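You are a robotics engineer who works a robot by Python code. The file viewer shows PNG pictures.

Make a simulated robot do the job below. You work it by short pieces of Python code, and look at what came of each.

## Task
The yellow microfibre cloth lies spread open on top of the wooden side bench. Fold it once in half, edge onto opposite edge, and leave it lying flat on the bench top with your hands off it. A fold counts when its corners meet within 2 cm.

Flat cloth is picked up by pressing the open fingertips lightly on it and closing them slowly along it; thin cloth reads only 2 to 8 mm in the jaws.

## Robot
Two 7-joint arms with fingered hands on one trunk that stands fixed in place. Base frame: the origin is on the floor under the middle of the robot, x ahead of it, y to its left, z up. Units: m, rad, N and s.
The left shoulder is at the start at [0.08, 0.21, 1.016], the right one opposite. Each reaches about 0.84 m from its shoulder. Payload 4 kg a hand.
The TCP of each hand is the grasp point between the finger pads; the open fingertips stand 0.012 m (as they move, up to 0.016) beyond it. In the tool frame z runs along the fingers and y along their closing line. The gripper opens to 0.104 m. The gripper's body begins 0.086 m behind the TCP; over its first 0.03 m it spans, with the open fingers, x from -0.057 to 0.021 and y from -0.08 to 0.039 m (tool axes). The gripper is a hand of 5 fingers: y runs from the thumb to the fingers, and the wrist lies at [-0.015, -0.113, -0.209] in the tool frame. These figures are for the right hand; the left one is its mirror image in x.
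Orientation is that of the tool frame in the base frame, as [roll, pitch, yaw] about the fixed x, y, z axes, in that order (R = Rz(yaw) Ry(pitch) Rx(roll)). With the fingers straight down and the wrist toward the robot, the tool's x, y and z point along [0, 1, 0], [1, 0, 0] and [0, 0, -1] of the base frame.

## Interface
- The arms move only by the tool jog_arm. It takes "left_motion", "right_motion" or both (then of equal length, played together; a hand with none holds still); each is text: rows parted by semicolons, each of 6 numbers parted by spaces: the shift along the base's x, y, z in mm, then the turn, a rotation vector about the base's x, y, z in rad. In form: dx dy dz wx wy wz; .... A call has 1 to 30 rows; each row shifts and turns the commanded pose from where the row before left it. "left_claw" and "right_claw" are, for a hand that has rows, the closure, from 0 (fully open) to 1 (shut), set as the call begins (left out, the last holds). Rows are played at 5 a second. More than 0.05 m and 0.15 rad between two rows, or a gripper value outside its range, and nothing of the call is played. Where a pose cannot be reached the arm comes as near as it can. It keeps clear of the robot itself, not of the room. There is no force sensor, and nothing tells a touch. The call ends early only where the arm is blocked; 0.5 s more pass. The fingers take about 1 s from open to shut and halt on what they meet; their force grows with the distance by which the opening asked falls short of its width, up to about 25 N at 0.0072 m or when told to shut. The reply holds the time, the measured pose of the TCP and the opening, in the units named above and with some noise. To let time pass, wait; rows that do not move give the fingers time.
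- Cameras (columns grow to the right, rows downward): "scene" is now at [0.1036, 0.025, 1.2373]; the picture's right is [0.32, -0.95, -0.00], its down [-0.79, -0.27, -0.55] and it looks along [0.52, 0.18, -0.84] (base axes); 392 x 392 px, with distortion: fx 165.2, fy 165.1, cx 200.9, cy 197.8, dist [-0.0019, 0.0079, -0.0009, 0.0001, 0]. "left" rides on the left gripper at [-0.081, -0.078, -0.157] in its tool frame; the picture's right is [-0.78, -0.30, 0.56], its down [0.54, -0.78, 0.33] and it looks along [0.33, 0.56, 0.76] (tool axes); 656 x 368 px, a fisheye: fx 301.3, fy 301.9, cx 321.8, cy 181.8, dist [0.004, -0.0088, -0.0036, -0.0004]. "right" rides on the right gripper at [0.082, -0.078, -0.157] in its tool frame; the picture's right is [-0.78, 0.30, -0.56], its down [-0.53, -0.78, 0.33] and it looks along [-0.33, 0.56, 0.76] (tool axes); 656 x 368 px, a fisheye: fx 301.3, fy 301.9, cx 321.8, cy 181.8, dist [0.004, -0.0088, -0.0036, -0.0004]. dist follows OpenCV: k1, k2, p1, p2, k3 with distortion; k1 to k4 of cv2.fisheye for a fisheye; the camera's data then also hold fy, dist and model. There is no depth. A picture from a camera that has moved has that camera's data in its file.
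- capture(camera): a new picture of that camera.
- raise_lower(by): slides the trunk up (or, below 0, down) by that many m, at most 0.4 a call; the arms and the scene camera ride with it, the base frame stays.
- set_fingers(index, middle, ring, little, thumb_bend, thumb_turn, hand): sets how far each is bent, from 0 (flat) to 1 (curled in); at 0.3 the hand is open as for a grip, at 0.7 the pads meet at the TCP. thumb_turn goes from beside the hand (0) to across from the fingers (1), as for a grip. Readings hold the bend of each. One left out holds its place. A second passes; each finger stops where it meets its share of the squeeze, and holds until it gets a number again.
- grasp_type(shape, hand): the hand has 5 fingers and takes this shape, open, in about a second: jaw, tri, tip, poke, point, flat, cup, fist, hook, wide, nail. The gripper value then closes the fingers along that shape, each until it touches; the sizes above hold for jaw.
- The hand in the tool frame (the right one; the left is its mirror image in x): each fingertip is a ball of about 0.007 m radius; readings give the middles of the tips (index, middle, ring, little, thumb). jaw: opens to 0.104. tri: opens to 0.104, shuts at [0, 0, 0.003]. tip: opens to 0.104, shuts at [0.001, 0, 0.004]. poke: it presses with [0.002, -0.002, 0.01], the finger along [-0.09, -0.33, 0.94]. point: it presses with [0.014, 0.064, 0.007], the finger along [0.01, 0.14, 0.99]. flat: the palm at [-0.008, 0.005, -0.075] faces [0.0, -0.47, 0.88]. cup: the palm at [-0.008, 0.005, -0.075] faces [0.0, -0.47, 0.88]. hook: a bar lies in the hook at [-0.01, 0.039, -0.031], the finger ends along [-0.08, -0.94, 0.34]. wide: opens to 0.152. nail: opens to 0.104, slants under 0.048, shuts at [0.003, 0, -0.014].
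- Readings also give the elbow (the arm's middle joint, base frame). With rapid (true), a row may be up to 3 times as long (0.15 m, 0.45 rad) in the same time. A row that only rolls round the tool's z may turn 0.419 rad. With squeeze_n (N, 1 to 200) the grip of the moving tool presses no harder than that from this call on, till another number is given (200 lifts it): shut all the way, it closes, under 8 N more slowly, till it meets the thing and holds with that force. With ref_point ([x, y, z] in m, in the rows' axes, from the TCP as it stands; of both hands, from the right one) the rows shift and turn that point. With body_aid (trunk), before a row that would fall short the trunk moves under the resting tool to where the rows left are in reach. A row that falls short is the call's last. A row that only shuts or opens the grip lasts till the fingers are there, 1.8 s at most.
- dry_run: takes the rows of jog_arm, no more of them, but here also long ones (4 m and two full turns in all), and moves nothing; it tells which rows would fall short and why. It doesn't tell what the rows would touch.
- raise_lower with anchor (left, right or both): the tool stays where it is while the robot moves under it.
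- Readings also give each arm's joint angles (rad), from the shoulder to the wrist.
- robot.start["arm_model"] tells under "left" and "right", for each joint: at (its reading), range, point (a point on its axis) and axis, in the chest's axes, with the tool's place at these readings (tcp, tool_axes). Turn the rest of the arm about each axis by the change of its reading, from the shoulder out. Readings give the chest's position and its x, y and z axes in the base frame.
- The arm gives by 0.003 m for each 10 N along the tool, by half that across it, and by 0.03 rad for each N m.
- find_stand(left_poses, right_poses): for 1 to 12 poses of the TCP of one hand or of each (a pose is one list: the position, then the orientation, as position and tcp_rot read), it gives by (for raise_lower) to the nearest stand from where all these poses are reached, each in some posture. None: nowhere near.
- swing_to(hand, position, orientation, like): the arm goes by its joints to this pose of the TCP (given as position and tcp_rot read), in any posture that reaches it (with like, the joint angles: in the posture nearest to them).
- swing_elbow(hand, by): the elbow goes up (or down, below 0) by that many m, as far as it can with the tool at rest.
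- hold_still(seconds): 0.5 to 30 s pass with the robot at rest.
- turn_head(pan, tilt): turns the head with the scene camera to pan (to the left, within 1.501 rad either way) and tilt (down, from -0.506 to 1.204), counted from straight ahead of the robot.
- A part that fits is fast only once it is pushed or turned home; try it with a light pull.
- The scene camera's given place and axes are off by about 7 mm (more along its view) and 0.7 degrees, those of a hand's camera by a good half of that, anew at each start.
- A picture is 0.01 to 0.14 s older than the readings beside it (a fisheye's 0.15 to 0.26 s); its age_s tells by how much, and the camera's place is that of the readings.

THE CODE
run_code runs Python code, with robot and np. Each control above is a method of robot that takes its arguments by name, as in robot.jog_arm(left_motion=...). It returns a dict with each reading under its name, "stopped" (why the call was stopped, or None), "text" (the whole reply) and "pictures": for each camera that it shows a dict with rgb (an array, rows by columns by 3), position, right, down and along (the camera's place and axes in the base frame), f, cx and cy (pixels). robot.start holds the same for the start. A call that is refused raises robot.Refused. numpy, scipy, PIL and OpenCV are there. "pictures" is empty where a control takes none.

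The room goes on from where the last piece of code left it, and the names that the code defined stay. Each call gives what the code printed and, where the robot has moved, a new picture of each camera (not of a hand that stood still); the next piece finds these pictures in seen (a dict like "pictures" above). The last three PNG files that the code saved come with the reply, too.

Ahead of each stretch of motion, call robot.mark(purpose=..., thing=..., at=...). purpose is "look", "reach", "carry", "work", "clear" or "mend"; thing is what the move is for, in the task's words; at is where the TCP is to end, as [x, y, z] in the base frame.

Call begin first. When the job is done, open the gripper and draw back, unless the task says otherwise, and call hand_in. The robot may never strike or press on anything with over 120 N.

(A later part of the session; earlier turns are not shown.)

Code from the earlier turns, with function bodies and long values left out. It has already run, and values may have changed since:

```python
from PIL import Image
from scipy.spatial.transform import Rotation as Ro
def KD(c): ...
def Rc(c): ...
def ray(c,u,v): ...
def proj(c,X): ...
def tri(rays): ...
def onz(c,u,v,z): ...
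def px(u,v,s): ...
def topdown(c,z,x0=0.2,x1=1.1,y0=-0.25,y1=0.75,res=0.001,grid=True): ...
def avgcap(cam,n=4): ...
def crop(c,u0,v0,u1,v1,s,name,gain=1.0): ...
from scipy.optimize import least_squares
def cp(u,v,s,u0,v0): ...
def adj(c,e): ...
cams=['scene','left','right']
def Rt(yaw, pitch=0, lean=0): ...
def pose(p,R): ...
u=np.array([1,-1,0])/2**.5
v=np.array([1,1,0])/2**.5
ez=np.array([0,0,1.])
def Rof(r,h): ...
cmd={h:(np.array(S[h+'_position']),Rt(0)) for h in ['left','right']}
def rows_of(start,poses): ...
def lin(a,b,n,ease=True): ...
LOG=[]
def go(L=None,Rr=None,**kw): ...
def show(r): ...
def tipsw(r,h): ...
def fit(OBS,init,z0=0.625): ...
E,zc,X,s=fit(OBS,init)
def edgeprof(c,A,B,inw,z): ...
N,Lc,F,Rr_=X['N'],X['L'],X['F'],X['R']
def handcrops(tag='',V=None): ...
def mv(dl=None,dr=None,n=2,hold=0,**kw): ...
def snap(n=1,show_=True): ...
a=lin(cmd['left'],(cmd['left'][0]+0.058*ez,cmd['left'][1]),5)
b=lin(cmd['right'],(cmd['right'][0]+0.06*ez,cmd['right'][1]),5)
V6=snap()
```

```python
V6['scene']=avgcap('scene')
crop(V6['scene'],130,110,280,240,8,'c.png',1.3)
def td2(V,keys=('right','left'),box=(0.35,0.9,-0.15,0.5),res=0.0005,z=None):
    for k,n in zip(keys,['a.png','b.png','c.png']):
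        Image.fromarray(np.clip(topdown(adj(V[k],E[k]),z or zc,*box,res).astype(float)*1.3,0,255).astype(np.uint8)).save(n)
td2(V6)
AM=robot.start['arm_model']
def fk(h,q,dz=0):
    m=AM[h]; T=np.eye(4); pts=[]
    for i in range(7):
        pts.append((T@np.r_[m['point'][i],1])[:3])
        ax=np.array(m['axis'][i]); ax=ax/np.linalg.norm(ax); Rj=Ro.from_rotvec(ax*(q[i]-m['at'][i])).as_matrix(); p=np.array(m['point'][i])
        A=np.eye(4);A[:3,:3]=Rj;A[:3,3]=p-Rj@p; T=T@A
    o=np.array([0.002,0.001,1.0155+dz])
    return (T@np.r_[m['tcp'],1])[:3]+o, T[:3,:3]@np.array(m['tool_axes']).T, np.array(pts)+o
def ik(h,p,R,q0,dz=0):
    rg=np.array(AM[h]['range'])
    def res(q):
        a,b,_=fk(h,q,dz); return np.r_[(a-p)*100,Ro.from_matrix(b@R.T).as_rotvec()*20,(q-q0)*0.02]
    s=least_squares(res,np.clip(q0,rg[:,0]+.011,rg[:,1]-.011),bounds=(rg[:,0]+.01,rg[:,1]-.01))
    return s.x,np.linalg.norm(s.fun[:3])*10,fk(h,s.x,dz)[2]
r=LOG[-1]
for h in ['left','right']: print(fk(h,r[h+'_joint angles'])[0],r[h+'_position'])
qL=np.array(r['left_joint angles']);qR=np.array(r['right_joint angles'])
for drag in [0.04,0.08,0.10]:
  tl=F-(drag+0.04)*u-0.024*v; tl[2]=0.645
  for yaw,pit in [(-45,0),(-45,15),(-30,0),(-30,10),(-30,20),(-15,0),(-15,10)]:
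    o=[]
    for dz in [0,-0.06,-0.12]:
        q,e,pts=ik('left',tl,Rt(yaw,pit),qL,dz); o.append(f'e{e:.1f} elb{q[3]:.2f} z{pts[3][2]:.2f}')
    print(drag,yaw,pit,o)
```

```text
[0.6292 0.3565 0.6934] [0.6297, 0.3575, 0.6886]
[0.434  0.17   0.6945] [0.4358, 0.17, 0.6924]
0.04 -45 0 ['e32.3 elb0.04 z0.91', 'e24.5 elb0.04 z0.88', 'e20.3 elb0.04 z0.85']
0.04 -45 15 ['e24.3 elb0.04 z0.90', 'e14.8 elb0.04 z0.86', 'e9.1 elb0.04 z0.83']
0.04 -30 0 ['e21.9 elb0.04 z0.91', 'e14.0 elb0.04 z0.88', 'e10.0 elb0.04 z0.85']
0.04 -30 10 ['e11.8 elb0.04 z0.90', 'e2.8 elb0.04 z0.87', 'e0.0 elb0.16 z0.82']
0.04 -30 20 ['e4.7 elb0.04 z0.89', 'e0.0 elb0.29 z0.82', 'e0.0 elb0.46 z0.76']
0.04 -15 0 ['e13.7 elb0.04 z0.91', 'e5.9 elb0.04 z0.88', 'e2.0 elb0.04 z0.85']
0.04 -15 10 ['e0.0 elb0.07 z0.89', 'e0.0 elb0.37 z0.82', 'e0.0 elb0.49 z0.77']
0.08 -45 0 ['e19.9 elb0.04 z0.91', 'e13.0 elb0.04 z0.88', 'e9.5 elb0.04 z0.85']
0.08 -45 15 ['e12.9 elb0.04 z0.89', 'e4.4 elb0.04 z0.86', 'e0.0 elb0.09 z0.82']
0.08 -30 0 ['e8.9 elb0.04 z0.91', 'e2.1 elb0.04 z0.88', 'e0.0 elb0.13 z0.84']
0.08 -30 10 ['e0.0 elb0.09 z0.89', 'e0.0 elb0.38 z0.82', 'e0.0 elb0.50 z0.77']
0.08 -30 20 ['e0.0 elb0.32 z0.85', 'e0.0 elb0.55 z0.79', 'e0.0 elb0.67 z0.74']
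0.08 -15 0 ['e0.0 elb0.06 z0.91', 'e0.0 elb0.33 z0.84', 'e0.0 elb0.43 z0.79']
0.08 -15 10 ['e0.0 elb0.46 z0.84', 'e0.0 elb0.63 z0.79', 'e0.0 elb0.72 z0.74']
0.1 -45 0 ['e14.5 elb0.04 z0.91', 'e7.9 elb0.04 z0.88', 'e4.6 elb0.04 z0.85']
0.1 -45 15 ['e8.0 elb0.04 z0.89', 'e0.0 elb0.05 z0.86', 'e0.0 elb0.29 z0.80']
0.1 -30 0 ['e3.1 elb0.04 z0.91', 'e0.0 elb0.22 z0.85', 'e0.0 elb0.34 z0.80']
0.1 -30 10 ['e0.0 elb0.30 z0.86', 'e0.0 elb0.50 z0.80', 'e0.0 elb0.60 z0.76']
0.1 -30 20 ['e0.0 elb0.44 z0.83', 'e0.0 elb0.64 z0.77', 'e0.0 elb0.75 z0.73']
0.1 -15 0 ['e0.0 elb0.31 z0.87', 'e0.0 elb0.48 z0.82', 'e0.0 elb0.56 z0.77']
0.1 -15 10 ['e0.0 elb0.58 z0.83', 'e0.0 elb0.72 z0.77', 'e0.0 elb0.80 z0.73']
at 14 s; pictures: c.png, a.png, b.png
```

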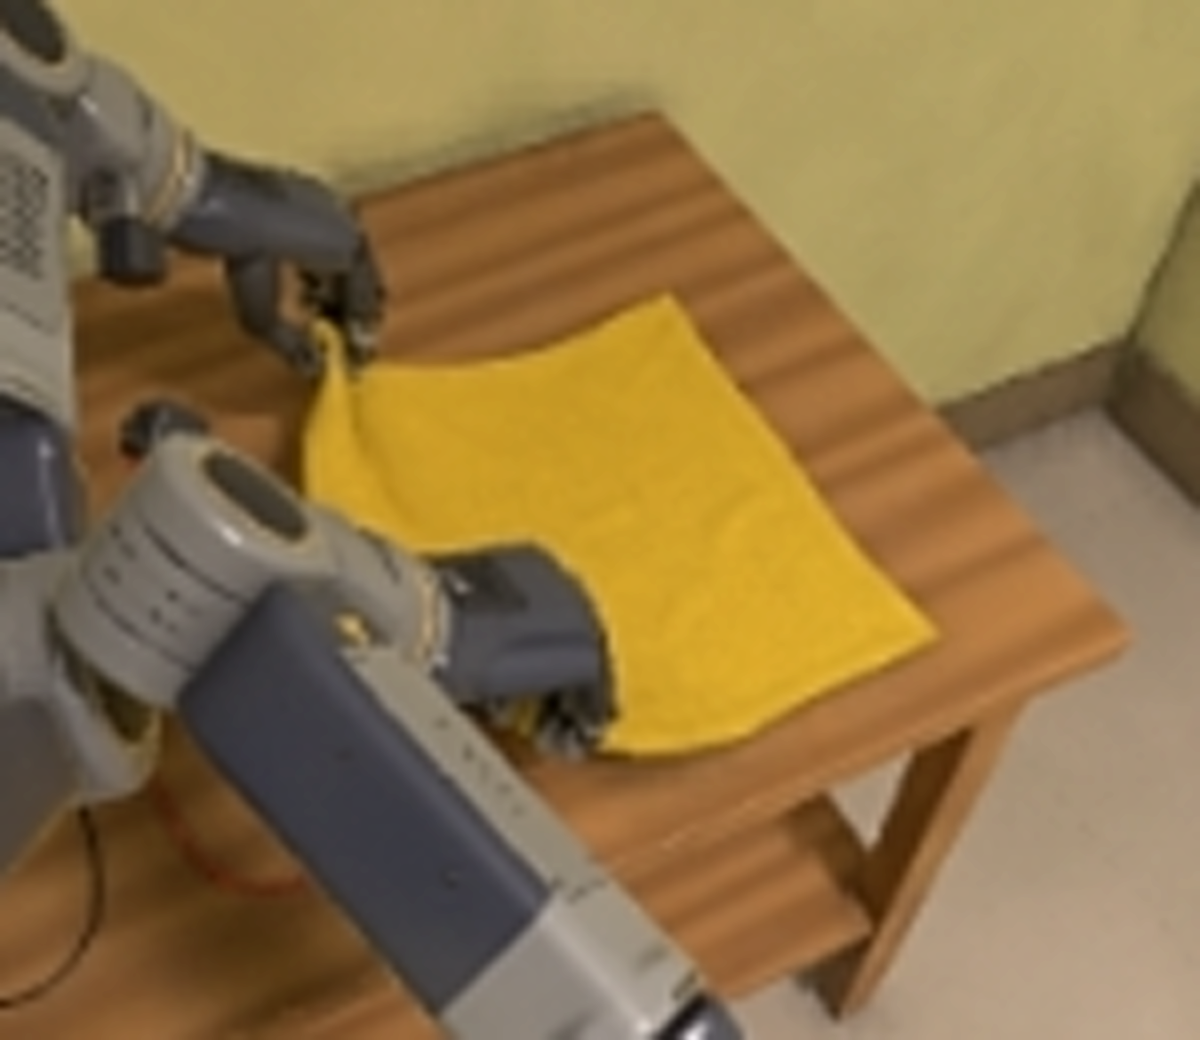

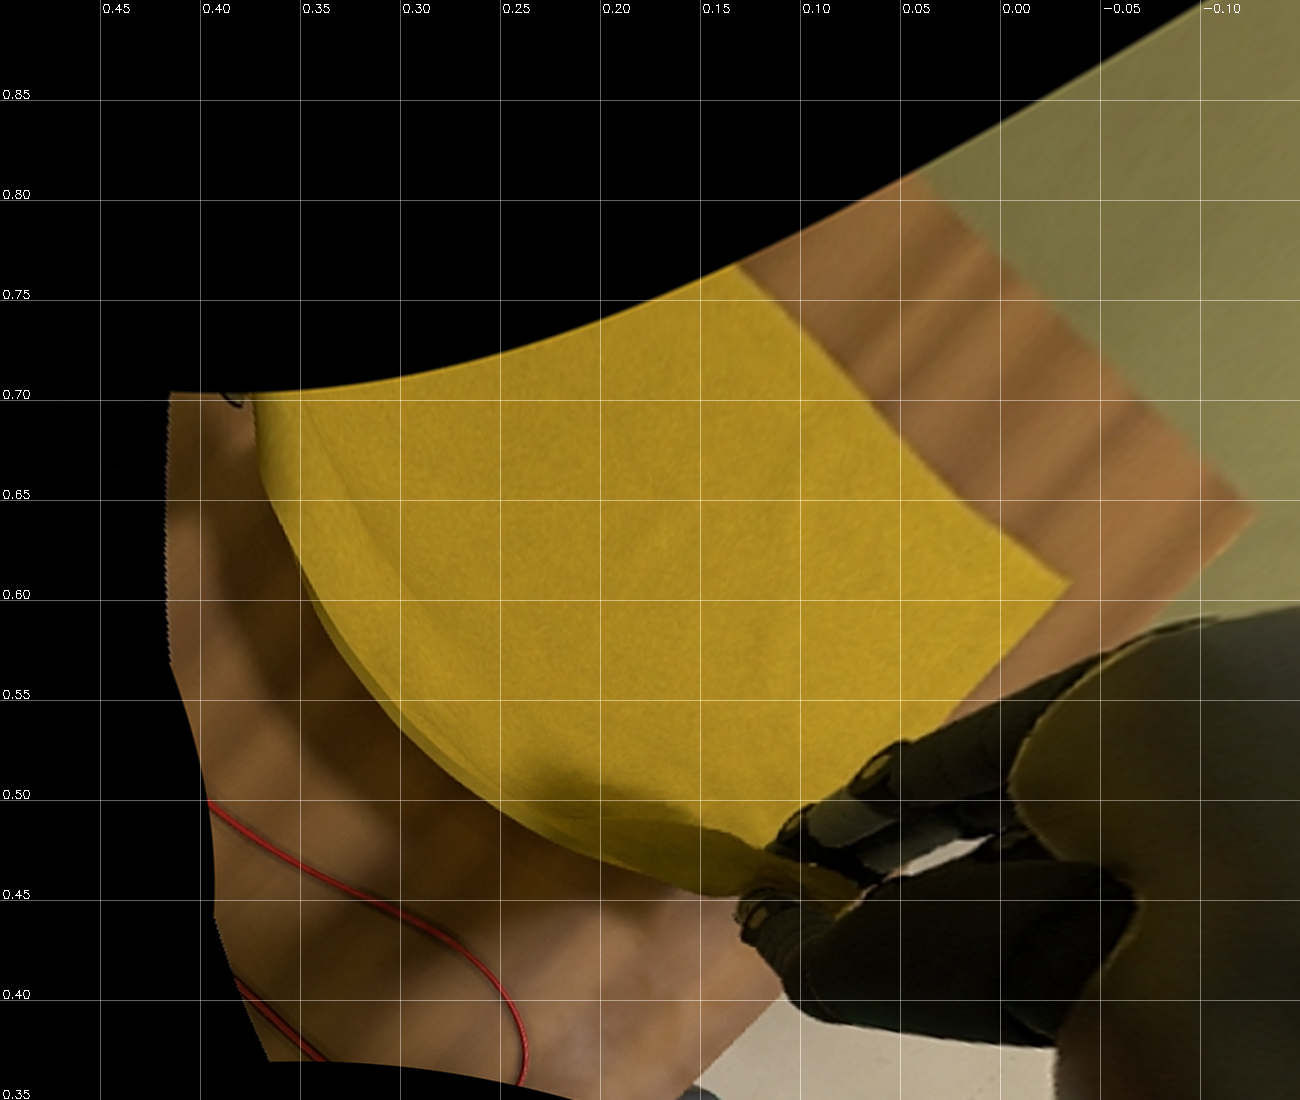

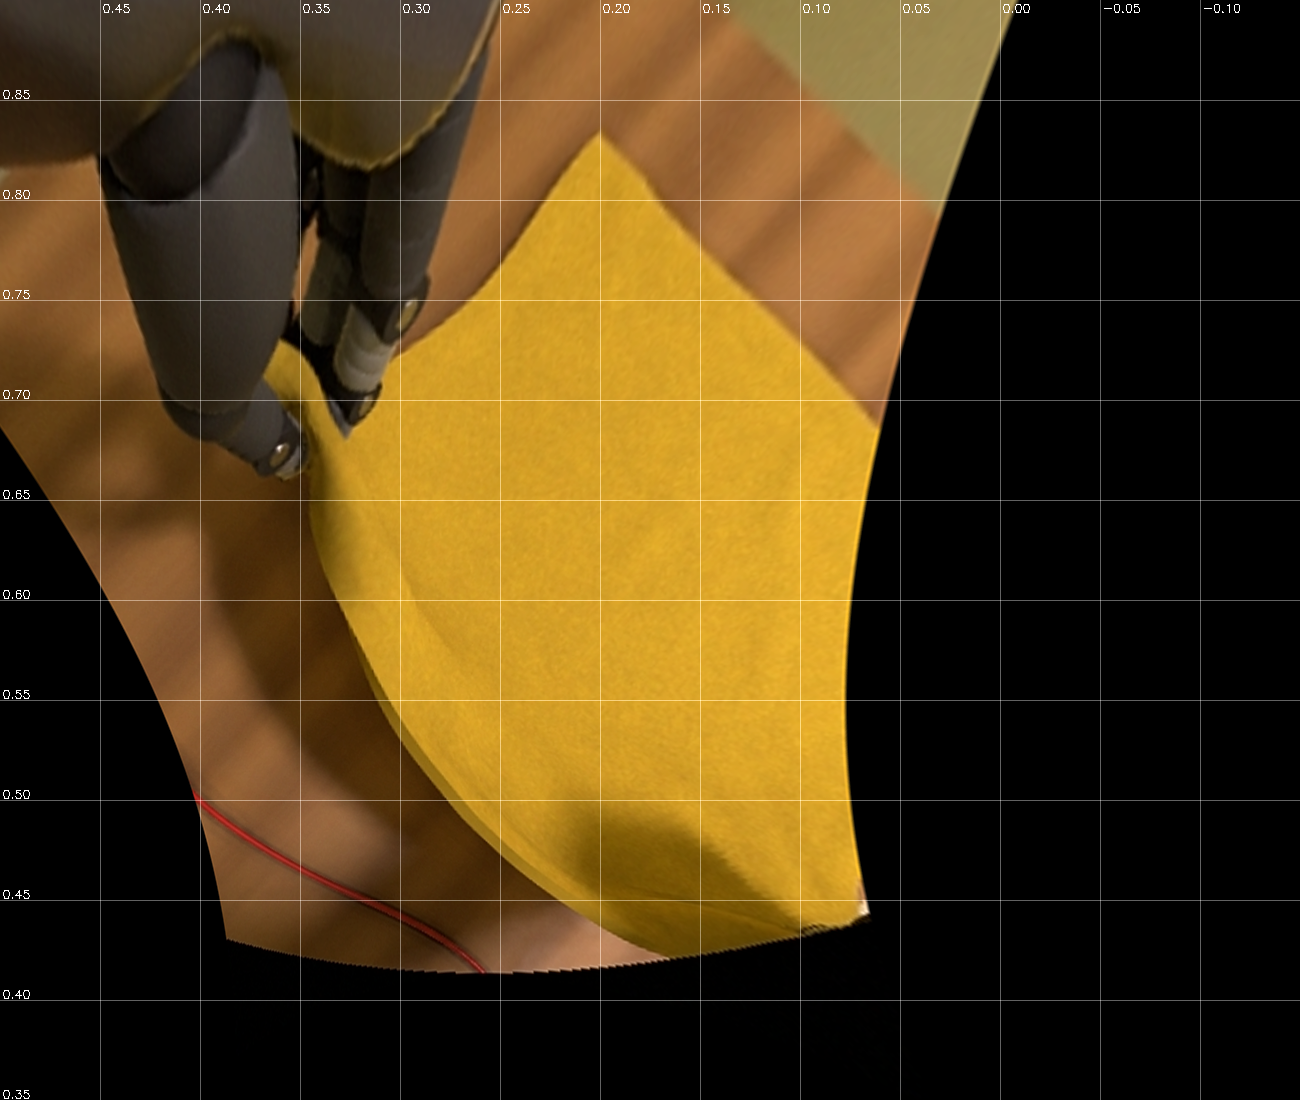

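```python
from scipy.interpolate import PchipInterpolator
base={h:cmd[h][0].copy() for h in cmd}; base['left'][2]+=0.0015
wp=np.array([(0,0,0),(0.002,0.022,0),(0.009,0.05,0),(0.024,0.072,0),(0.045,0.076,0),(0.066,0.068,0),(0.085,0.055,0)])
def arc(h,wp,n,o0,o1,b=None):
    b=base[h] if b is None else b
    s=np.r_[0,np.cumsum(np.linalg.norm(np.diff(wp,axis=0),axis=1))]; f=PchipInterpolator(s/s[-1],wp); out=[]
    for i in range(1,n+1):
        t=i/n; t=0.6*t+0.4*t*t*(3-2*t); w=f(t)
        out.append((b+w[0]*u+w[1]*ez+w[2]*v,Rt(*(np.array(o0)+(np.array(o1)-o0)*t))))
    return out
a=arc('left',wp,12,(-45,2),(-36,6)); b=arc('right',wp,12,(-35,2),(-42,2))
d=robot.dry_run(left_motion=rows_of(cmd['left'],a),right_motion=rows_of(cmd['right'],b)); print(d['text'])
for h,pp,q in [('left',a,qL),('right',b,qR)]:
    for p_,R_ in pp:
        q,e,pts=ik(h,p_,R_,q); print(h,q.round(2),round(e,1),pts[3],pts[5])
```

```text
every row is in reach
left fingertips at the last pose, as now bent (base frame): [[0.699, 0.284, 0.742], [0.707, 0.299, 0.743], [0.713, 0.315, 0.746], [0.723, 0.327, 0.758], [0.689, 0.296, 0.745]]
right fingertips at the last pose, as now bent (base frame): [[0.51, 0.104, 0.744], [0.497, 0.094, 0.744], [0.482, 0.085, 0.748], [0.473, 0.072, 0.76], [0.496, 0.111, 0.748]]
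left [ 0.42  1.    0.12  0.73  0.55 -1.51 -1.25] 0.0 [0.3009 0.3075 0.8367] [0.5566 0.4521 0.9011]
left [ 0.42  1.    0.13  0.75  0.55 -1.52 -1.23] 0.0 [0.3019 0.3071 0.8377] [0.5555 0.4512 0.9107]
left [ 0.42  1.01  0.13  0.78  0.55 -1.54 -1.2 ] 0.0 [0.3034 0.3066 0.8394] [0.5547 0.4496 0.9219]
left [ 0.41  1.02  0.13  0.8   0.54 -1.56 -1.17] 0.0 [0.3057 0.3058 0.8419] [0.5548 0.447  0.934 ]
left [ 0.4   1.03  0.13  0.82  0.54 -1.57 -1.13] 0.0 [0.3088 0.3046 0.8453] [0.5559 0.443  0.9463]
left [ 0.39  1.05  0.13  0.83  0.54 -1.57 -1.09] 0.0 [0.313  0.3025 0.8499] [0.5593 0.4367 0.9583]
left [ 0.37  1.06  0.13  0.82  0.53 -1.55 -1.07] 0.0 [0.3166 0.2987 0.8529] [0.5652 0.4278 0.9624]
left [ 0.35  1.07  0.13  0.8   0.52 -1.51 -1.04] 0.0 [0.3203 0.294  0.8559] [0.5729 0.417  0.963 ]
left [ 0.33  1.08  0.13  0.78  0.52 -1.47 -1.02] 0.0 [0.3222 0.2895 0.8564] [0.5794 0.4076 0.9578]
left [ 0.31  1.08  0.13  0.75  0.51 -1.43 -1.01] 0.0 [0.3234 0.2855 0.8563] [0.5849 0.3995 0.9515]
left [ 0.3   1.07  0.13  0.73  0.51 -1.4  -1.  ] 0.0 [0.3242 0.2822 0.856 ] [0.5892 0.3929 0.9451]
left [ 0.29  1.07  0.13  0.72  0.51 -1.37 -1.  ] 0.0 [0.3246 0.2796 0.8555] [0.5924 0.3878 0.9392]
right [-1.01  0.88 -0.1   0.95 -0.63 -1.86  1.51] 0.0 [ 0.1985 -0.0254  0.8098] [0.3287 0.2278 0.9066]
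right [-1.01  0.9  -0.1   0.96 -0.63 -1.88  1.5 ] 0.0 [ 0.2006 -0.023   0.8132] [0.33   0.228  0.9169]
right [-1.    0.92 -0.1   0.97 -0.64 -1.91  1.48] 0.0 [ 0.2033 -0.0203  0.8174] [0.3319 0.2277 0.9287]
right [-1.    0.94 -0.1   0.98 -0.64 -1.93  1.47] 0.0 [ 0.2067 -0.0177  0.822 ] [0.3349 0.2266 0.9416]
right [-0.99  0.96 -0.1   0.99 -0.65 -1.96  1.45] 0.0 [ 0.2109 -0.0157  0.8268] [0.3392 0.2242 0.9548]
right [-0.97  0.98 -0.1   1.   -0.66 -1.98  1.42] 0.0 [ 0.2161 -0.015   0.8313] [0.346  0.2195 0.9676]
right [-0.95  0.98 -0.09  1.01 -0.66 -1.98  1.41] 0.0 [ 0.2209 -0.0173  0.8325] [0.3551 0.2124 0.9726]
right [-0.92  0.98 -0.09  1.02 -0.66 -1.98  1.39] 0.0 [ 0.2257 -0.0214  0.832 ] [0.3661 0.2034 0.9741]
right [-0.9   0.97 -0.09  1.02 -0.66 -1.96  1.38] 0.0 [ 0.2287 -0.0261  0.8297] [0.3757 0.1957 0.9698]
right [-0.88  0.96 -0.08  1.02 -0.66 -1.95  1.38] 0.0 [ 0.2308 -0.0304  0.8272] [0.3839 0.1892 0.9642]
right [-0.86  0.95 -0.08  1.02 -0.66 -1.93  1.38] 0.0 [ 0.2322 -0.034   0.825 ] [0.3906 0.1839 0.9585]
right [-0.85  0.94 -0.08  1.01 -0.66 -1.92  1.39] 0.0 [ 0.2331 -0.0369  0.8231] [0.3958 0.1799 0.9532]
at 14 s; pictures: scene
```

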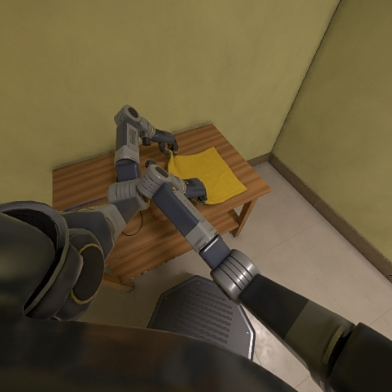

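```python
robot.mark(purpose='work',thing='yellow microfibre cloth',at=[float(x) for x in a[-1][0]])
r=go(a,b)
V7={k:avgcap(k,2) for k in cams}
crop(V7['right'],0,0,480,368,3,'a.png',1.4); crop(V7['left'],176,0,656,368,3,'b.png',1.4); crop(V7['scene'],130,100,280,230,8,'c.png',1.3)
```

```text
t 17.1 stopped None chest [0.0027, 0.0018, 1.0164]
left [0.692  0.2955 0.7463] err [-0.5727 -0.9152  3.3   ] rot err [-0.0023 -0.0031 -0.0015] w 0.0065 elbow [0.3212, 0.2801, 0.8531] q [0.284, 1.065, 0.131, 0.754, 0.51, -1.389, -0.99]
   tips tool [[-0.0072, 0.0137, 0.0033], [0.0109, 0.0101, 0.0034], [0.0272, 0.0065, -0.0007], [-0.0018, -0.0018, 0.0003]] z [0.7445 0.744  0.7477 0.7458] bend [0.65, 0.68, 0.7, 0.7, 0.7, 1.0]
right [0.4947 0.1083 0.7473] err [-0.8197 -1.8927 -0.7   ] rot err [-0.0011 -0.0013  0.0002] w 0.0075 elbow [0.2301, -0.0397, 0.8192] q [-0.853, 0.927, -0.08, 1.042, -0.667, -1.927, 1.381]
   tips tool [[0.0047, 0.0135, 0.0037], [-0.0114, 0.0118, 0.0042], [-0.0273, 0.0073, -0.0001], [0.0011, -0.0005, 0.0001]] z [0.7441 0.7435 0.7477 0.7472] bend [0.64, 0.67, 0.7, 0.7, 0.71, 1.0]
at 17 s; pictures: scene, right, left, a.png, b.png, c.png
```

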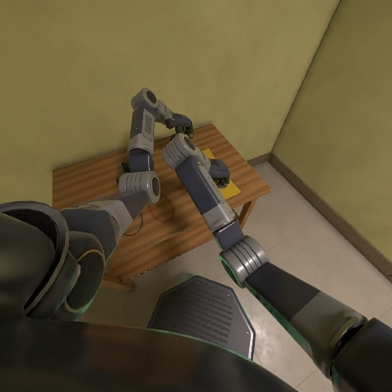

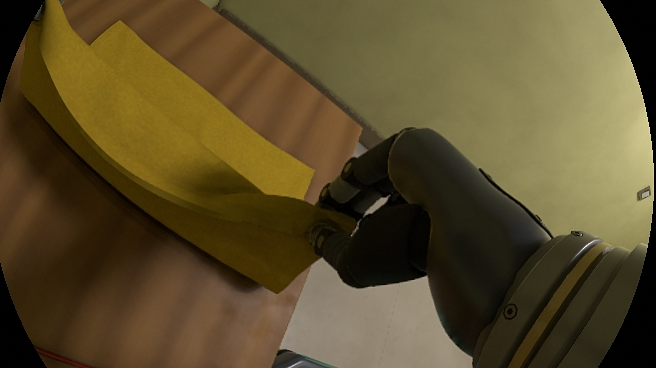

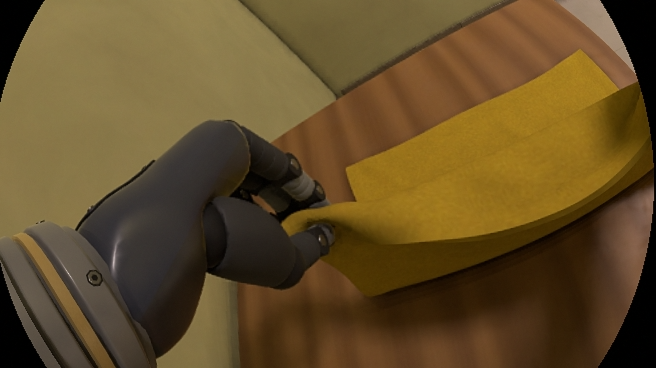

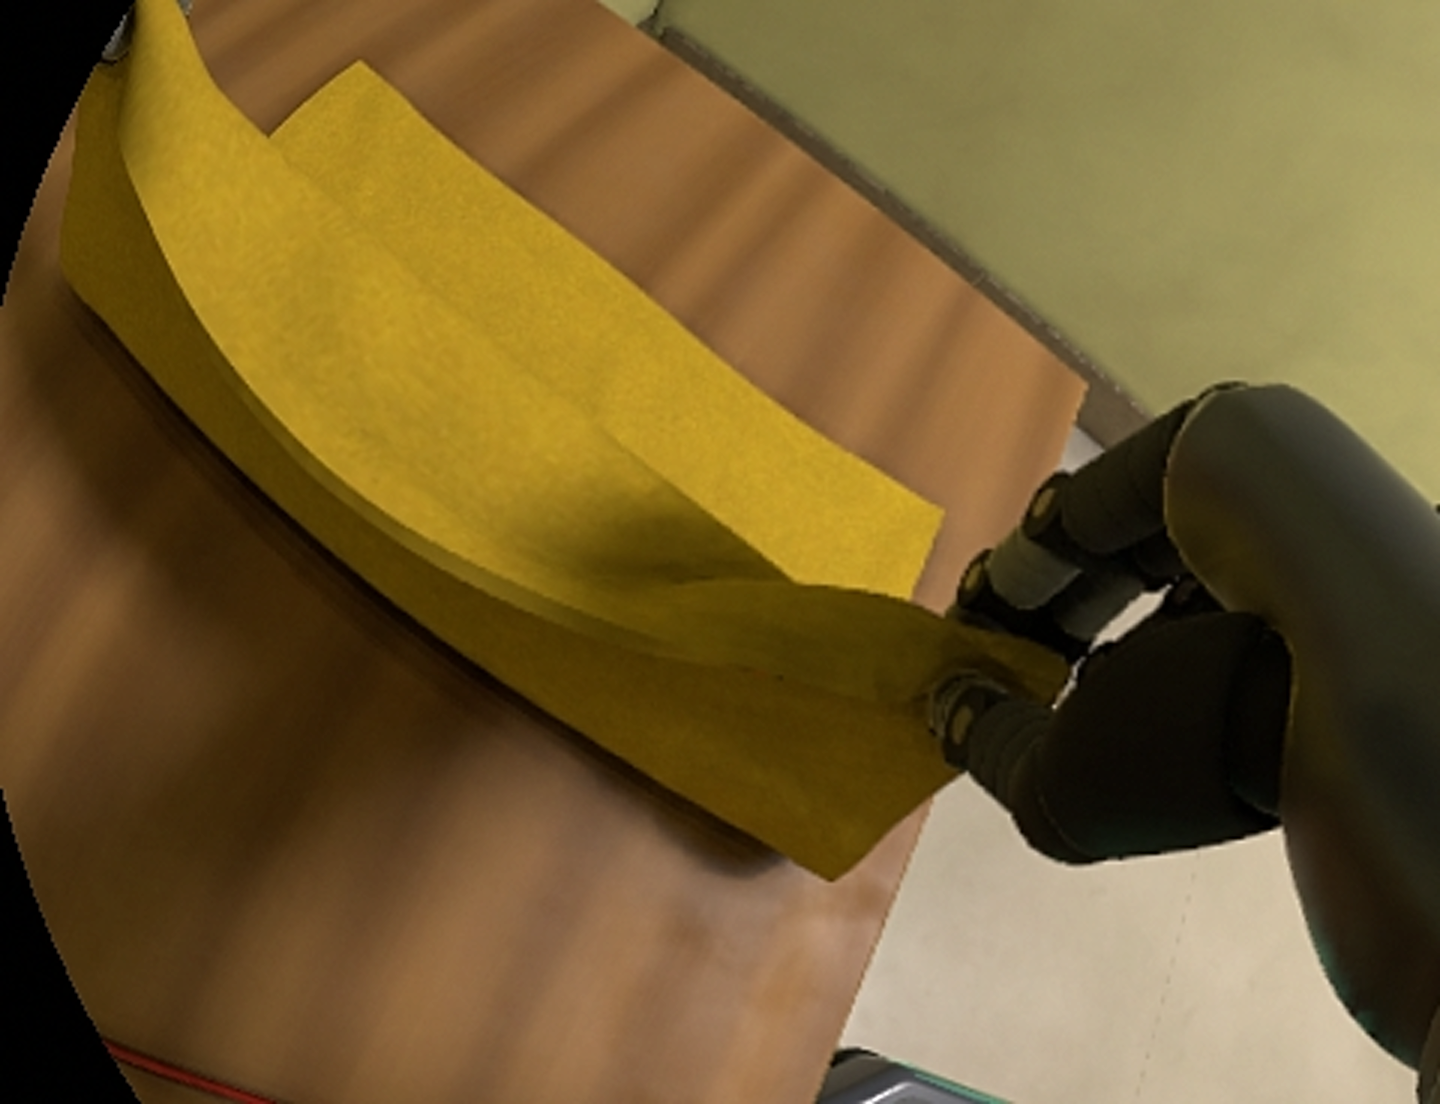

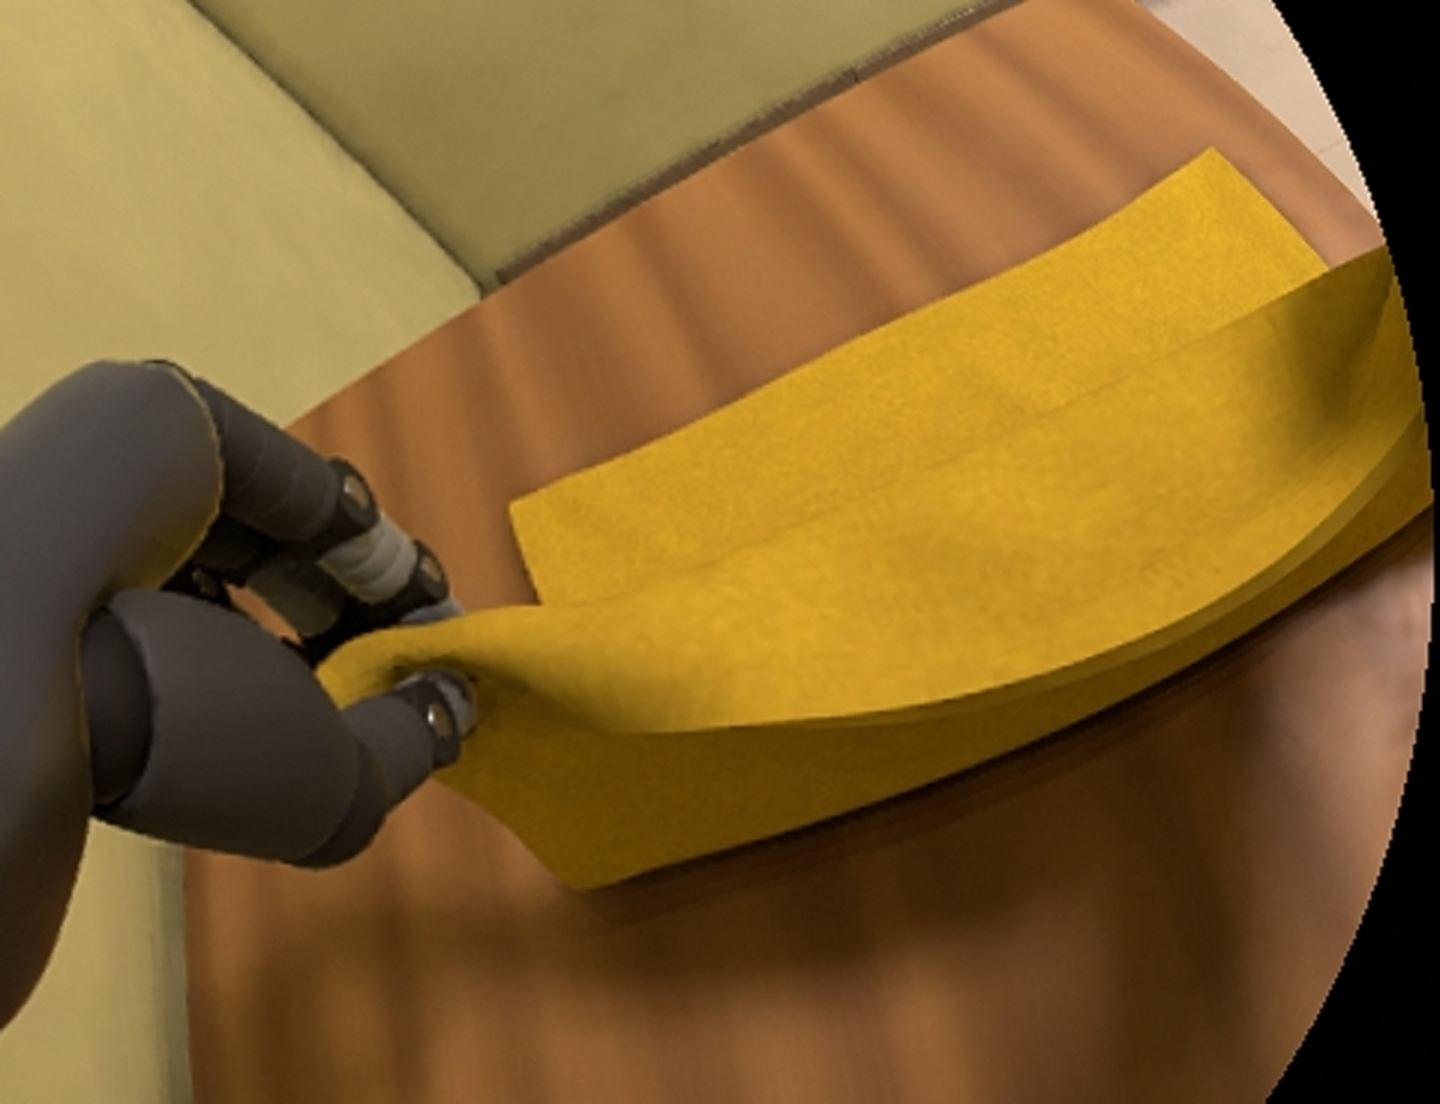

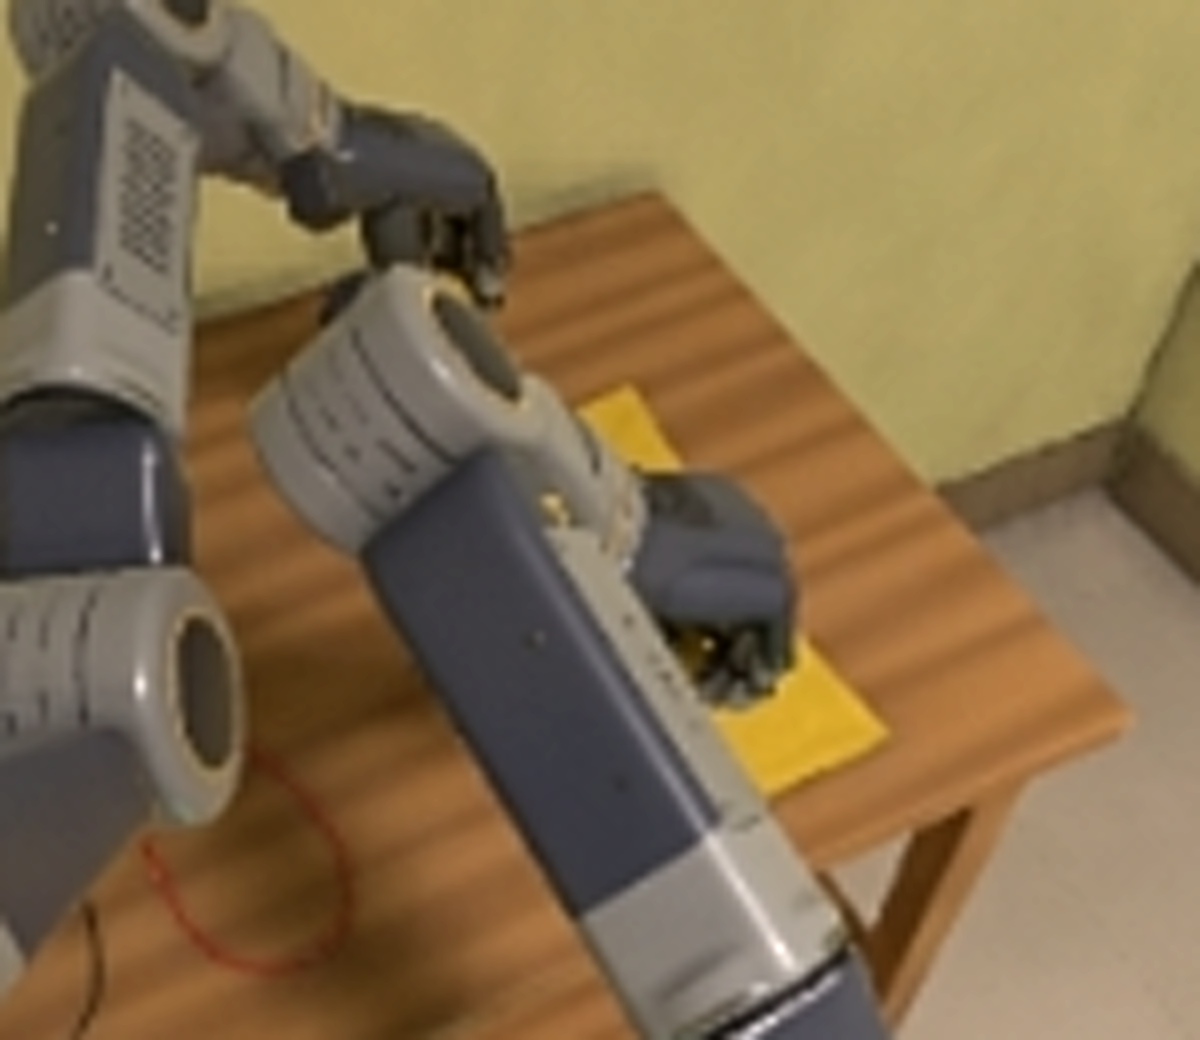

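```python
C7={k:adj(V7[k],E[k]) for k in cams}
def PR(u_,v_): return cp(u_,v_,3,0,0)
def PL(u_,v_): return cp(u_,v_,3,176,0)
def uvz(p): d=np.array(p)-N; return np.array([d@u,d@v,p[2]])
for n,pr_,pl_,ps in [('F',(361,60),(510,504),(631,384)),('R',(944,512),(1214,147),(890,736))]:
    rs=[ray(C7['right'],*PR(*pr_)),ray(C7['left'],*PL(*pl_)),ray(C7['scene'],*cp(*ps,8,130,100))]
    t=tri(rs); print(n,t,uvz(t[0]),[o+d*(zc-o[2])/d[2] for o,d in rs])
def curve3d(cA,ptsA,cB,ptsB):
    ptsB=np.array(ptsB,float); s=np.r_[0,np.cumsum(np.linalg.norm(np.diff(ptsB,axis=0),axis=1))]; f=PchipInterpolator(s,ptsB); B=[ray(cB,*f(t)) for t in np.linspace(0,s[-1],300)]
    for p_ in ptsA:
        ra=ray(cA,*p_); e=[(ra[0]-o)@np.cross(ra[1],d)/np.linalg.norm(np.cross(ra[1],d)) for o,d in B]
        i=np.where(np.diff(np.sign(e))!=0)[0]
        print([uvz(tri([ra,B[j]])[0]).round(3).tolist() for j in i])
eR=[(122,150),(165,260),(230,370),(310,455),(400,520),(500,578),(600,622),(700,660),(800,690),(880,703)]
eL=[(480,680),(560,715),(640,733),(800,722),(950,697),(1100,655),(1240,578),(1330,500),(1400,425)]
print('edge'); curve3d(C7['right'],[PR(*p_) for p_ in eR],C7['left'],[PL(*p_) for p_ in eL])
for h in ['left','right']: print(h,uvz(np.array(LOG[-1][h+'_position'])),'cam',uvz(C7[h]['position']))
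# rays of the edge and the crest projected along v
for nm,c,pts in [('edgeR',C7['right'],[PR(*p_) for p_ in eR]),('edgeL',C7['left'],[PL(*p_) for p_ in eL]),('crestR',C7['right'],[PR(270,137),PR(450,290),PR(610,430),PR(795,580)]),('crestL',C7['left'],[PL(560,603),PL(800,520),PL(1050,410),PL(1330,268)]),('foldR',C7['right'],[PR(70,280),PR(300,530),PR(600,745),PR(832,880)])]:
    print(nm)
    for p_ in pts:
        o,d=ray(c,*p_); print('  ',[uvz(o+d*(z-o[2])/d[2]).round(3).tolist() for z in (0.64,0.70,0.72,0.74,0.76)])
```

```text
F (array([0.8057, 0.22  , 0.6308]), [0.0011, 0.0021, 0.0017]) [0.2559 0.3231 0.6308] [array([0.8133, 0.2187, 0.6244]), array([0.8093, 0.2198, 0.6244]), array([0.8158, 0.2225, 0.6244])]
R (array([ 0.5783, -0.0047,  0.6287]), [0.0009, 0.0008, 0.0002]) [0.254  0.0035 0.6287] [array([ 0.5807, -0.0087,  0.6244]), array([ 0.5777, -0.009 ,  0.6244]), array([ 0.5816, -0.0051,  0.6244])]
edge
[[0.103, 0.26, 0.737]]
[[0.095, 0.228, 0.73], [0.061, 0.166, 0.815]]
[[0.087, 0.194, 0.729], [0.069, 0.168, 0.779]]
[[0.109, 0.193, 0.656], [0.077, 0.158, 0.751]]
[[0.336, 0.312, 0.001], [0.08, 0.138, 0.746]]
[[-0.18, 0.046, 1.473], [0.084, 0.117, 0.742]]
[[-0.062, 0.108, 1.129]]
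[[-0.039, 0.125, 1.057]]
[[-0.028, 0.134, 1.019]]
[[-0.023, 0.138, 0.999]]
left [0.1221 0.2962 0.7463] cam [0.0397 0.2012 0.8883]
right [0.115  0.0243 0.7473] cam [0.0254 0.1015 0.9042]
edgeR
   [[0.149, 0.352, 0.64], [0.121, 0.295, 0.7], [0.112, 0.276, 0.72], [0.102, 0.257, 0.74], [0.093, 0.238, 0.76]]
   [[0.13, 0.294, 0.64], [0.107, 0.25, 0.7], [0.099, 0.235, 0.72], [0.091, 0.221, 0.74], [0.083, 0.206, 0.76]]
   [[0.118, 0.241, 0.64], [0.097, 0.209, 0.7], [0.09, 0.199, 0.72], [0.083, 0.188, 0.74], [0.076, 0.178, 0.76]]
   [[0.114, 0.199, 0.64], [0.094, 0.177, 0.7], [0.087, 0.17, 0.72], [0.081, 0.162, 0.74], [0.074, 0.155, 0.76]]
   [[0.116, 0.163, 0.64], [0.096, 0.149, 0.7], [0.089, 0.144, 0.72], [0.082, 0.14, 0.74], [0.075, 0.135, 0.76]]
   [[0.121, 0.127, 0.64], [0.099, 0.121, 0.7], [0.092, 0.119, 0.72], [0.085, 0.117, 0.74], [0.077, 0.115, 0.76]]
   [[0.128, 0.094, 0.64], [0.105, 0.096, 0.7], [0.097, 0.096, 0.72], [0.089, 0.097, 0.74], [0.082, 0.097, 0.76]]
   [[0.137, 0.061, 0.64], [0.112, 0.07, 0.7], [0.103, 0.073, 0.72], [0.095, 0.076, 0.74], [0.086, 0.079, 0.76]]
   [[0.148, 0.027, 0.64], [0.12, 0.044, 0.7], [0.111, 0.05, 0.72], [0.101, 0.055, 0.74], [0.092, 0.061, 0.76]]
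   [[0.16, -0.0, 0.64], [0.13, 0.023, 0.7], [0.119, 0.031, 0.72], [0.109, 0.038, 0.74], [0.099, 0.046, 0.76]]
edgeL
   [[0.181, 0.343, 0.64], [0.147, 0.309, 0.7], [0.135, 0.297, 0.72], [0.124, 0.286, 0.74], [0.113, 0.274, 0.76]]
   [[0.157, 0.315, 0.64], [0.128, 0.288, 0.7], [0.119, 0.278, 0.72], [0.11, 0.269, 0.74], [0.1, 0.26, 0.76]]
   [[0.141, 0.29, 0.64], [0.116, 0.268, 0.7], [0.108, 0.261, 0.72], [0.1, 0.254, 0.74], [0.092, 0.247, 0.76]]
   [[0.125, 0.241, 0.64], [0.105, 0.231, 0.7], [0.098, 0.228, 0.72], [0.091, 0.225, 0.74], [0.084, 0.222, 0.76]]
   [[0.115, 0.198, 0.64], [0.097, 0.199, 0.7], [0.091, 0.199, 0.72], [0.085, 0.199, 0.74], [0.078, 0.2, 0.76]]
   [[0.107, 0.154, 0.64], [0.091, 0.166, 0.7], [0.086, 0.17, 0.72], [0.08, 0.173, 0.74], [0.075, 0.177, 0.76]]
   [[0.108, 0.106, 0.64], [0.091, 0.129, 0.7], [0.086, 0.137, 0.72], [0.08, 0.144, 0.74], [0.075, 0.152, 0.76]]
   [[0.114, 0.066, 0.64], [0.096, 0.099, 0.7], [0.09, 0.11, 0.72], [0.084, 0.121, 0.74], [0.078, 0.132, 0.76]]
   [[0.121, 0.027, 0.64], [0.101, 0.069, 0.7], [0.095, 0.083, 0.72], [0.088, 0.097, 0.74], [0.081, 0.111, 0.76]]
crestR
   [[0.194, 0.308, 0.64], [0.156, 0.261, 0.7], [0.143, 0.245, 0.72], [0.13, 0.23, 0.74], [0.117, 0.214, 0.76]]
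   [[0.191, 0.204, 0.64], [0.154, 0.181, 0.7], [0.141, 0.173, 0.72], [0.128, 0.165, 0.74], [0.116, 0.158, 0.76]]
   [[0.186, 0.128, 0.64], [0.149, 0.122, 0.7], [0.137, 0.12, 0.72], [0.125, 0.118, 0.74], [0.113, 0.116, 0.76]]
   [[0.181, 0.047, 0.64], [0.146, 0.059, 0.7], [0.134, 0.063, 0.72], [0.122, 0.067, 0.74], [0.11, 0.072, 0.76]]
crestL
   [[0.196, 0.307, 0.64], [0.158, 0.281, 0.7], [0.146, 0.273, 0.72], [0.133, 0.264, 0.74], [0.121, 0.256, 0.76]]
   [[0.186, 0.221, 0.64], [0.151, 0.216, 0.7], [0.139, 0.214, 0.72], [0.127, 0.213, 0.74], [0.115, 0.211, 0.76]]
   [[0.182, 0.133, 0.64], [0.148, 0.149, 0.7], [0.136, 0.155, 0.72], [0.125, 0.16, 0.74], [0.113, 0.166, 0.76]]
   [[0.178, 0.01, 0.64], [0.145, 0.056, 0.7], [0.133, 0.072, 0.72], [0.122, 0.087, 0.74], [0.111, 0.103, 0.76]]
foldR
   [[0.101, 0.318, 0.64], [0.084, 0.269, 0.7], [0.078, 0.253, 0.72], [0.072, 0.236, 0.74], [0.067, 0.22, 0.76]]
   [[0.094, 0.186, 0.64], [0.078, 0.167, 0.7], [0.073, 0.16, 0.72], [0.068, 0.154, 0.74], [0.063, 0.148, 0.76]]
   [[0.096, 0.075, 0.64], [0.08, 0.081, 0.7], [0.074, 0.083, 0.72], [0.069, 0.085, 0.74], [0.064, 0.087, 0.76]]
   [[0.097, -0.01, 0.64], [0.081, 0.015, 0.7], [0.075, 0.024, 0.72], [0.07, 0.032, 0.74], [0.064, 0.041, 0.76]]
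at 17 s; pictures: none, as the robot has not moved
```

```python
def W(u_,v_,z): p=N+u_*u+v_*v; p=p.copy(); p[2]=z; return p
print(uvz(cmd['left'][0]),uvz(cmd['right'][0]))
base={h:cmd[h][0].copy() for h in cmd}
def wps(h,ue,ve,ze):
    s=uvz(base[h]); du=ue-s[0]; dz_=ze-s[2]; dv=ve-s[1]
    return np.array([(0,0,0),(0.33*du,0.15*dz_,0.3*dv),(0.66*du,0.42*dz_,0.6*dv),(0.9*du,0.75*dz_,0.9*dv),(du,dz_,dv)])
a=arc('left',wps('left',0.200,0.299,0.654),11,(-36,6),(-24,11)); b=arc('right',wps('right',0.200,0.025,0.657),11,(-42,2),(-42,-12))
d=robot.dry_run(left_motion=rows_of(cmd['left'],a),right_motion=rows_of(cmd['right'],b)); print(d['text'])
r=LOG[-1]
for h,pp in [('left',a),('right',b)]:
    q=np.array(r[h+'_joint angles'])
    for p_,R_ in pp:
        q,e,pts=ik(h,p_,R_,q); cam=p_+R_@np.array([-0.081 if h=='left' else 0.082,-0.078,-0.157]); print(h,q.round(2),round(e,1),pts[3],pts[5],cam)
```

```text
[0.1219 0.2972 0.743 ] [0.1142 0.0262 0.748 ]
every row is in reach
left fingertips at the last pose, as now bent (base frame): [[0.758, 0.231, 0.654], [0.762, 0.248, 0.655], [0.765, 0.265, 0.657], [0.771, 0.279, 0.669], [0.747, 0.241, 0.656]]
right fingertips at the last pose, as now bent (base frame): [[0.569, 0.043, 0.65], [0.556, 0.033, 0.65], [0.542, 0.024, 0.655], [0.535, 0.009, 0.667], [0.556, 0.049, 0.657]]
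left [ 0.27  1.07  0.13  0.7   0.51 -1.34 -0.99] 0.0 [0.3254 0.2769 0.8556] [0.5956 0.382  0.9354] [0.5737 0.2798 0.8874]
left [ 0.26  1.07  0.13  0.69  0.5  -1.3  -0.97] 0.0 [0.3262 0.2735 0.8555] [0.5993 0.3749 0.93  ] [0.5795 0.2722 0.8823]
left [ 0.25  1.07  0.13  0.66  0.5  -1.26 -0.96] 0.0 [0.3269 0.2697 0.8551] [0.6032 0.3671 0.9231] [0.5857 0.2638 0.8757]
left [ 0.23  1.07  0.14  0.64  0.49 -1.21 -0.94] 0.0 [0.3274 0.2658 0.8544] [0.607  0.3588 0.9142] [0.592  0.255  0.8672]
left [ 0.22  1.06  0.14  0.61  0.49 -1.15 -0.93] 0.0 [0.3276 0.2618 0.8534] [0.6105 0.3506 0.9037] [0.5982 0.2462 0.857 ]
left [ 0.2   1.06  0.14  0.58  0.49 -1.1  -0.92] 0.0 [0.3275 0.2581 0.8522] [0.6132 0.3428 0.8922] [0.6037 0.238  0.846 ]
left [ 0.19  1.05  0.15  0.55  0.48 -1.04 -0.92] 0.0 [0.3273 0.2547 0.8509] [0.6154 0.3357 0.8801] [0.6087 0.2305 0.8343]
left [ 0.18  1.05  0.15  0.52  0.48 -0.99 -0.91] 0.0 [0.3269 0.2518 0.8496] [0.6168 0.3295 0.8679] [0.6127 0.224  0.8225]
left [ 0.17  1.04  0.16  0.49  0.49 -0.94 -0.91] 0.0 [0.3263 0.2495 0.8481] [0.6173 0.3245 0.8565] [0.6156 0.2188 0.8114]
left [ 0.16  1.04  0.16  0.47  0.49 -0.9  -0.91] 0.0 [0.3256 0.2477 0.8467] [0.6173 0.3206 0.8462] [0.6176 0.2147 0.8014]
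left [ 0.16  1.03  0.16  0.45  0.49 -0.86 -0.92] 0.0 [0.3249 0.2463 0.8454] [0.6169 0.3177 0.8377] [0.6188 0.2118 0.7932]
right [-0.83  0.93 -0.07  1.02 -0.65 -1.9   1.37] 0.0 [ 0.2353 -0.0403  0.8219] [0.4037 0.1722 0.952 ] [0.4957 0.2197 0.9005]
right [-0.81  0.93 -0.05  1.02 -0.64 -1.89  1.36] 0.0 [ 0.2378 -0.0444  0.8204] [0.4134 0.1626 0.9499] [0.5046 0.2109 0.8976]
right [-0.79  0.92 -0.04  1.02 -0.62 -1.87  1.34] 0.0 [ 0.2404 -0.0488  0.8188] [0.4241 0.152  0.9465] [0.5144 0.2011 0.8935]
right [-0.77  0.91 -0.02  1.02 -0.6  -1.84  1.32] 0.0 [ 0.243  -0.0536  0.817 ] [0.4355 0.1408 0.9416] [0.5249 0.1908 0.8877]
right [-0.74  0.91 -0.01  1.01 -0.58 -1.81  1.31] 0.0 [ 0.2452 -0.0585  0.8151] [0.4471 0.1295 0.9349] [0.5354 0.1804 0.8802]
right [-0.72  0.9   0.01  0.99 -0.56 -1.78  1.3 ] 0.0 [ 0.2472 -0.063   0.8134] [0.4581 0.1187 0.9272] [0.5453 0.1706 0.8716]
right [-0.7   0.89  0.02  0.97 -0.54 -1.75  1.28] 0.0 [ 0.249  -0.0672  0.8119] [0.4684 0.1087 0.9185] [0.5545 0.1615 0.8622]
right [-0.68  0.88  0.04  0.95 -0.52 -1.72  1.28] 0.0 [ 0.2504 -0.0709  0.8106] [0.4774 0.0998 0.9093] [0.5625 0.1536 0.8523]
right [-0.67  0.88  0.05  0.93 -0.5  -1.69  1.27] 0.0 [ 0.2515 -0.0738  0.8096] [0.4849 0.0927 0.9005] [0.569  0.1473 0.8428]
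right [-0.65  0.88  0.06  0.91 -0.49 -1.66  1.27] 0.0 [ 0.2523 -0.0761  0.8087] [0.4908 0.087  0.8922] [0.5741 0.1424 0.8341]
right [-0.65  0.87  0.07  0.89 -0.48 -1.64  1.27] 0.0 [ 0.2529 -0.0777  0.8082] [0.4952 0.0828 0.8853] [0.5778 0.1388 0.8268]
at 17 s; pictures: scene
```

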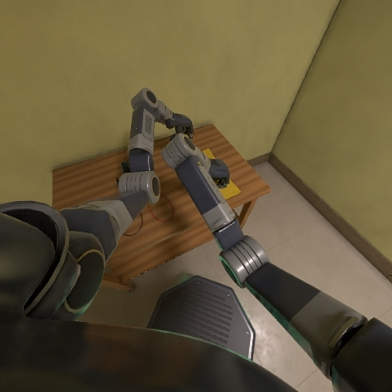

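```python
a=arc('left',wps('left',0.200,0.298,0.654),11,(-36,6),(-24,8)); b=arc('right',wps('right',0.200,0.027,0.657),11,(-42,2),(-42,-12))
d=robot.dry_run(left_motion=rows_of(cmd['left'],a),right_motion=rows_of(cmd['right'],b)); print(d['text'][:60])
if d['text'].startswith('every row'):
    robot.mark(purpose='work',thing='yellow microfibre cloth',at=[float(x) for x in a[-1][0]])
    r=go(a,b)
def look3():
    V={k:avgcap(k,2) for k in cams}
    crop(V['right'],0,0,480,368,3,'a.png',1.4); crop(V['left'],176,0,656,368,3,'b.png',1.4); crop(V['scene'],130,100,280,230,8,'c.png',1.3)
    return V,{k:adj(V[k],E[k]) for k in cams}
V8,C8=look3()
```

```text
every row is in reach
left fingertips at the last pose, as n
t 20.0 stopped None chest [0.0034, 0.0001, 1.0166]
left [0.7489 0.2426 0.6571] err [0.5218 0.8713 3.1   ] rot err [ 0.0034 -0.0047 -0.0009] w 0.0062 elbow [0.3281, 0.2459, 0.8507] q [0.155, 1.059, 0.134, 0.445, 0.443, -0.899, -0.855]
   tips tool [[-0.0072, 0.0137, 0.0033], [0.0113, 0.0111, 0.0038], [0.0272, 0.0065, -0.0007], [-0.0013, -0.0017, 0.0004]] z [0.6557 0.655  0.6589 0.6565] bend [0.65, 0.68, 0.7, 0.7, 0.7, 1.0]
right [0.5563 0.0492 0.6548] err [-0.4522 -0.9028 -2.2   ] rot err [-0.0027 -0.     -0.0038] w 0.007 elbow [0.2525, -0.0778, 0.8062] q [-0.648, 0.871, 0.068, 0.894, -0.48, -1.644, 1.272]
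   tips tool [[0.0047, 0.0135, 0.0037], [-0.0114, 0.0118, 0.0042], [-0.027, 0.0066, -0.0001], [0.0011, -0.0005, 0.0001]] z [0.6484 0.6483 0.6536 0.6548] bend [0.64, 0.67, 0.7, 0.7, 0.71, 1.0]
at 20 s; pictures: scene, right, left, a.png, b.png, c.png
```

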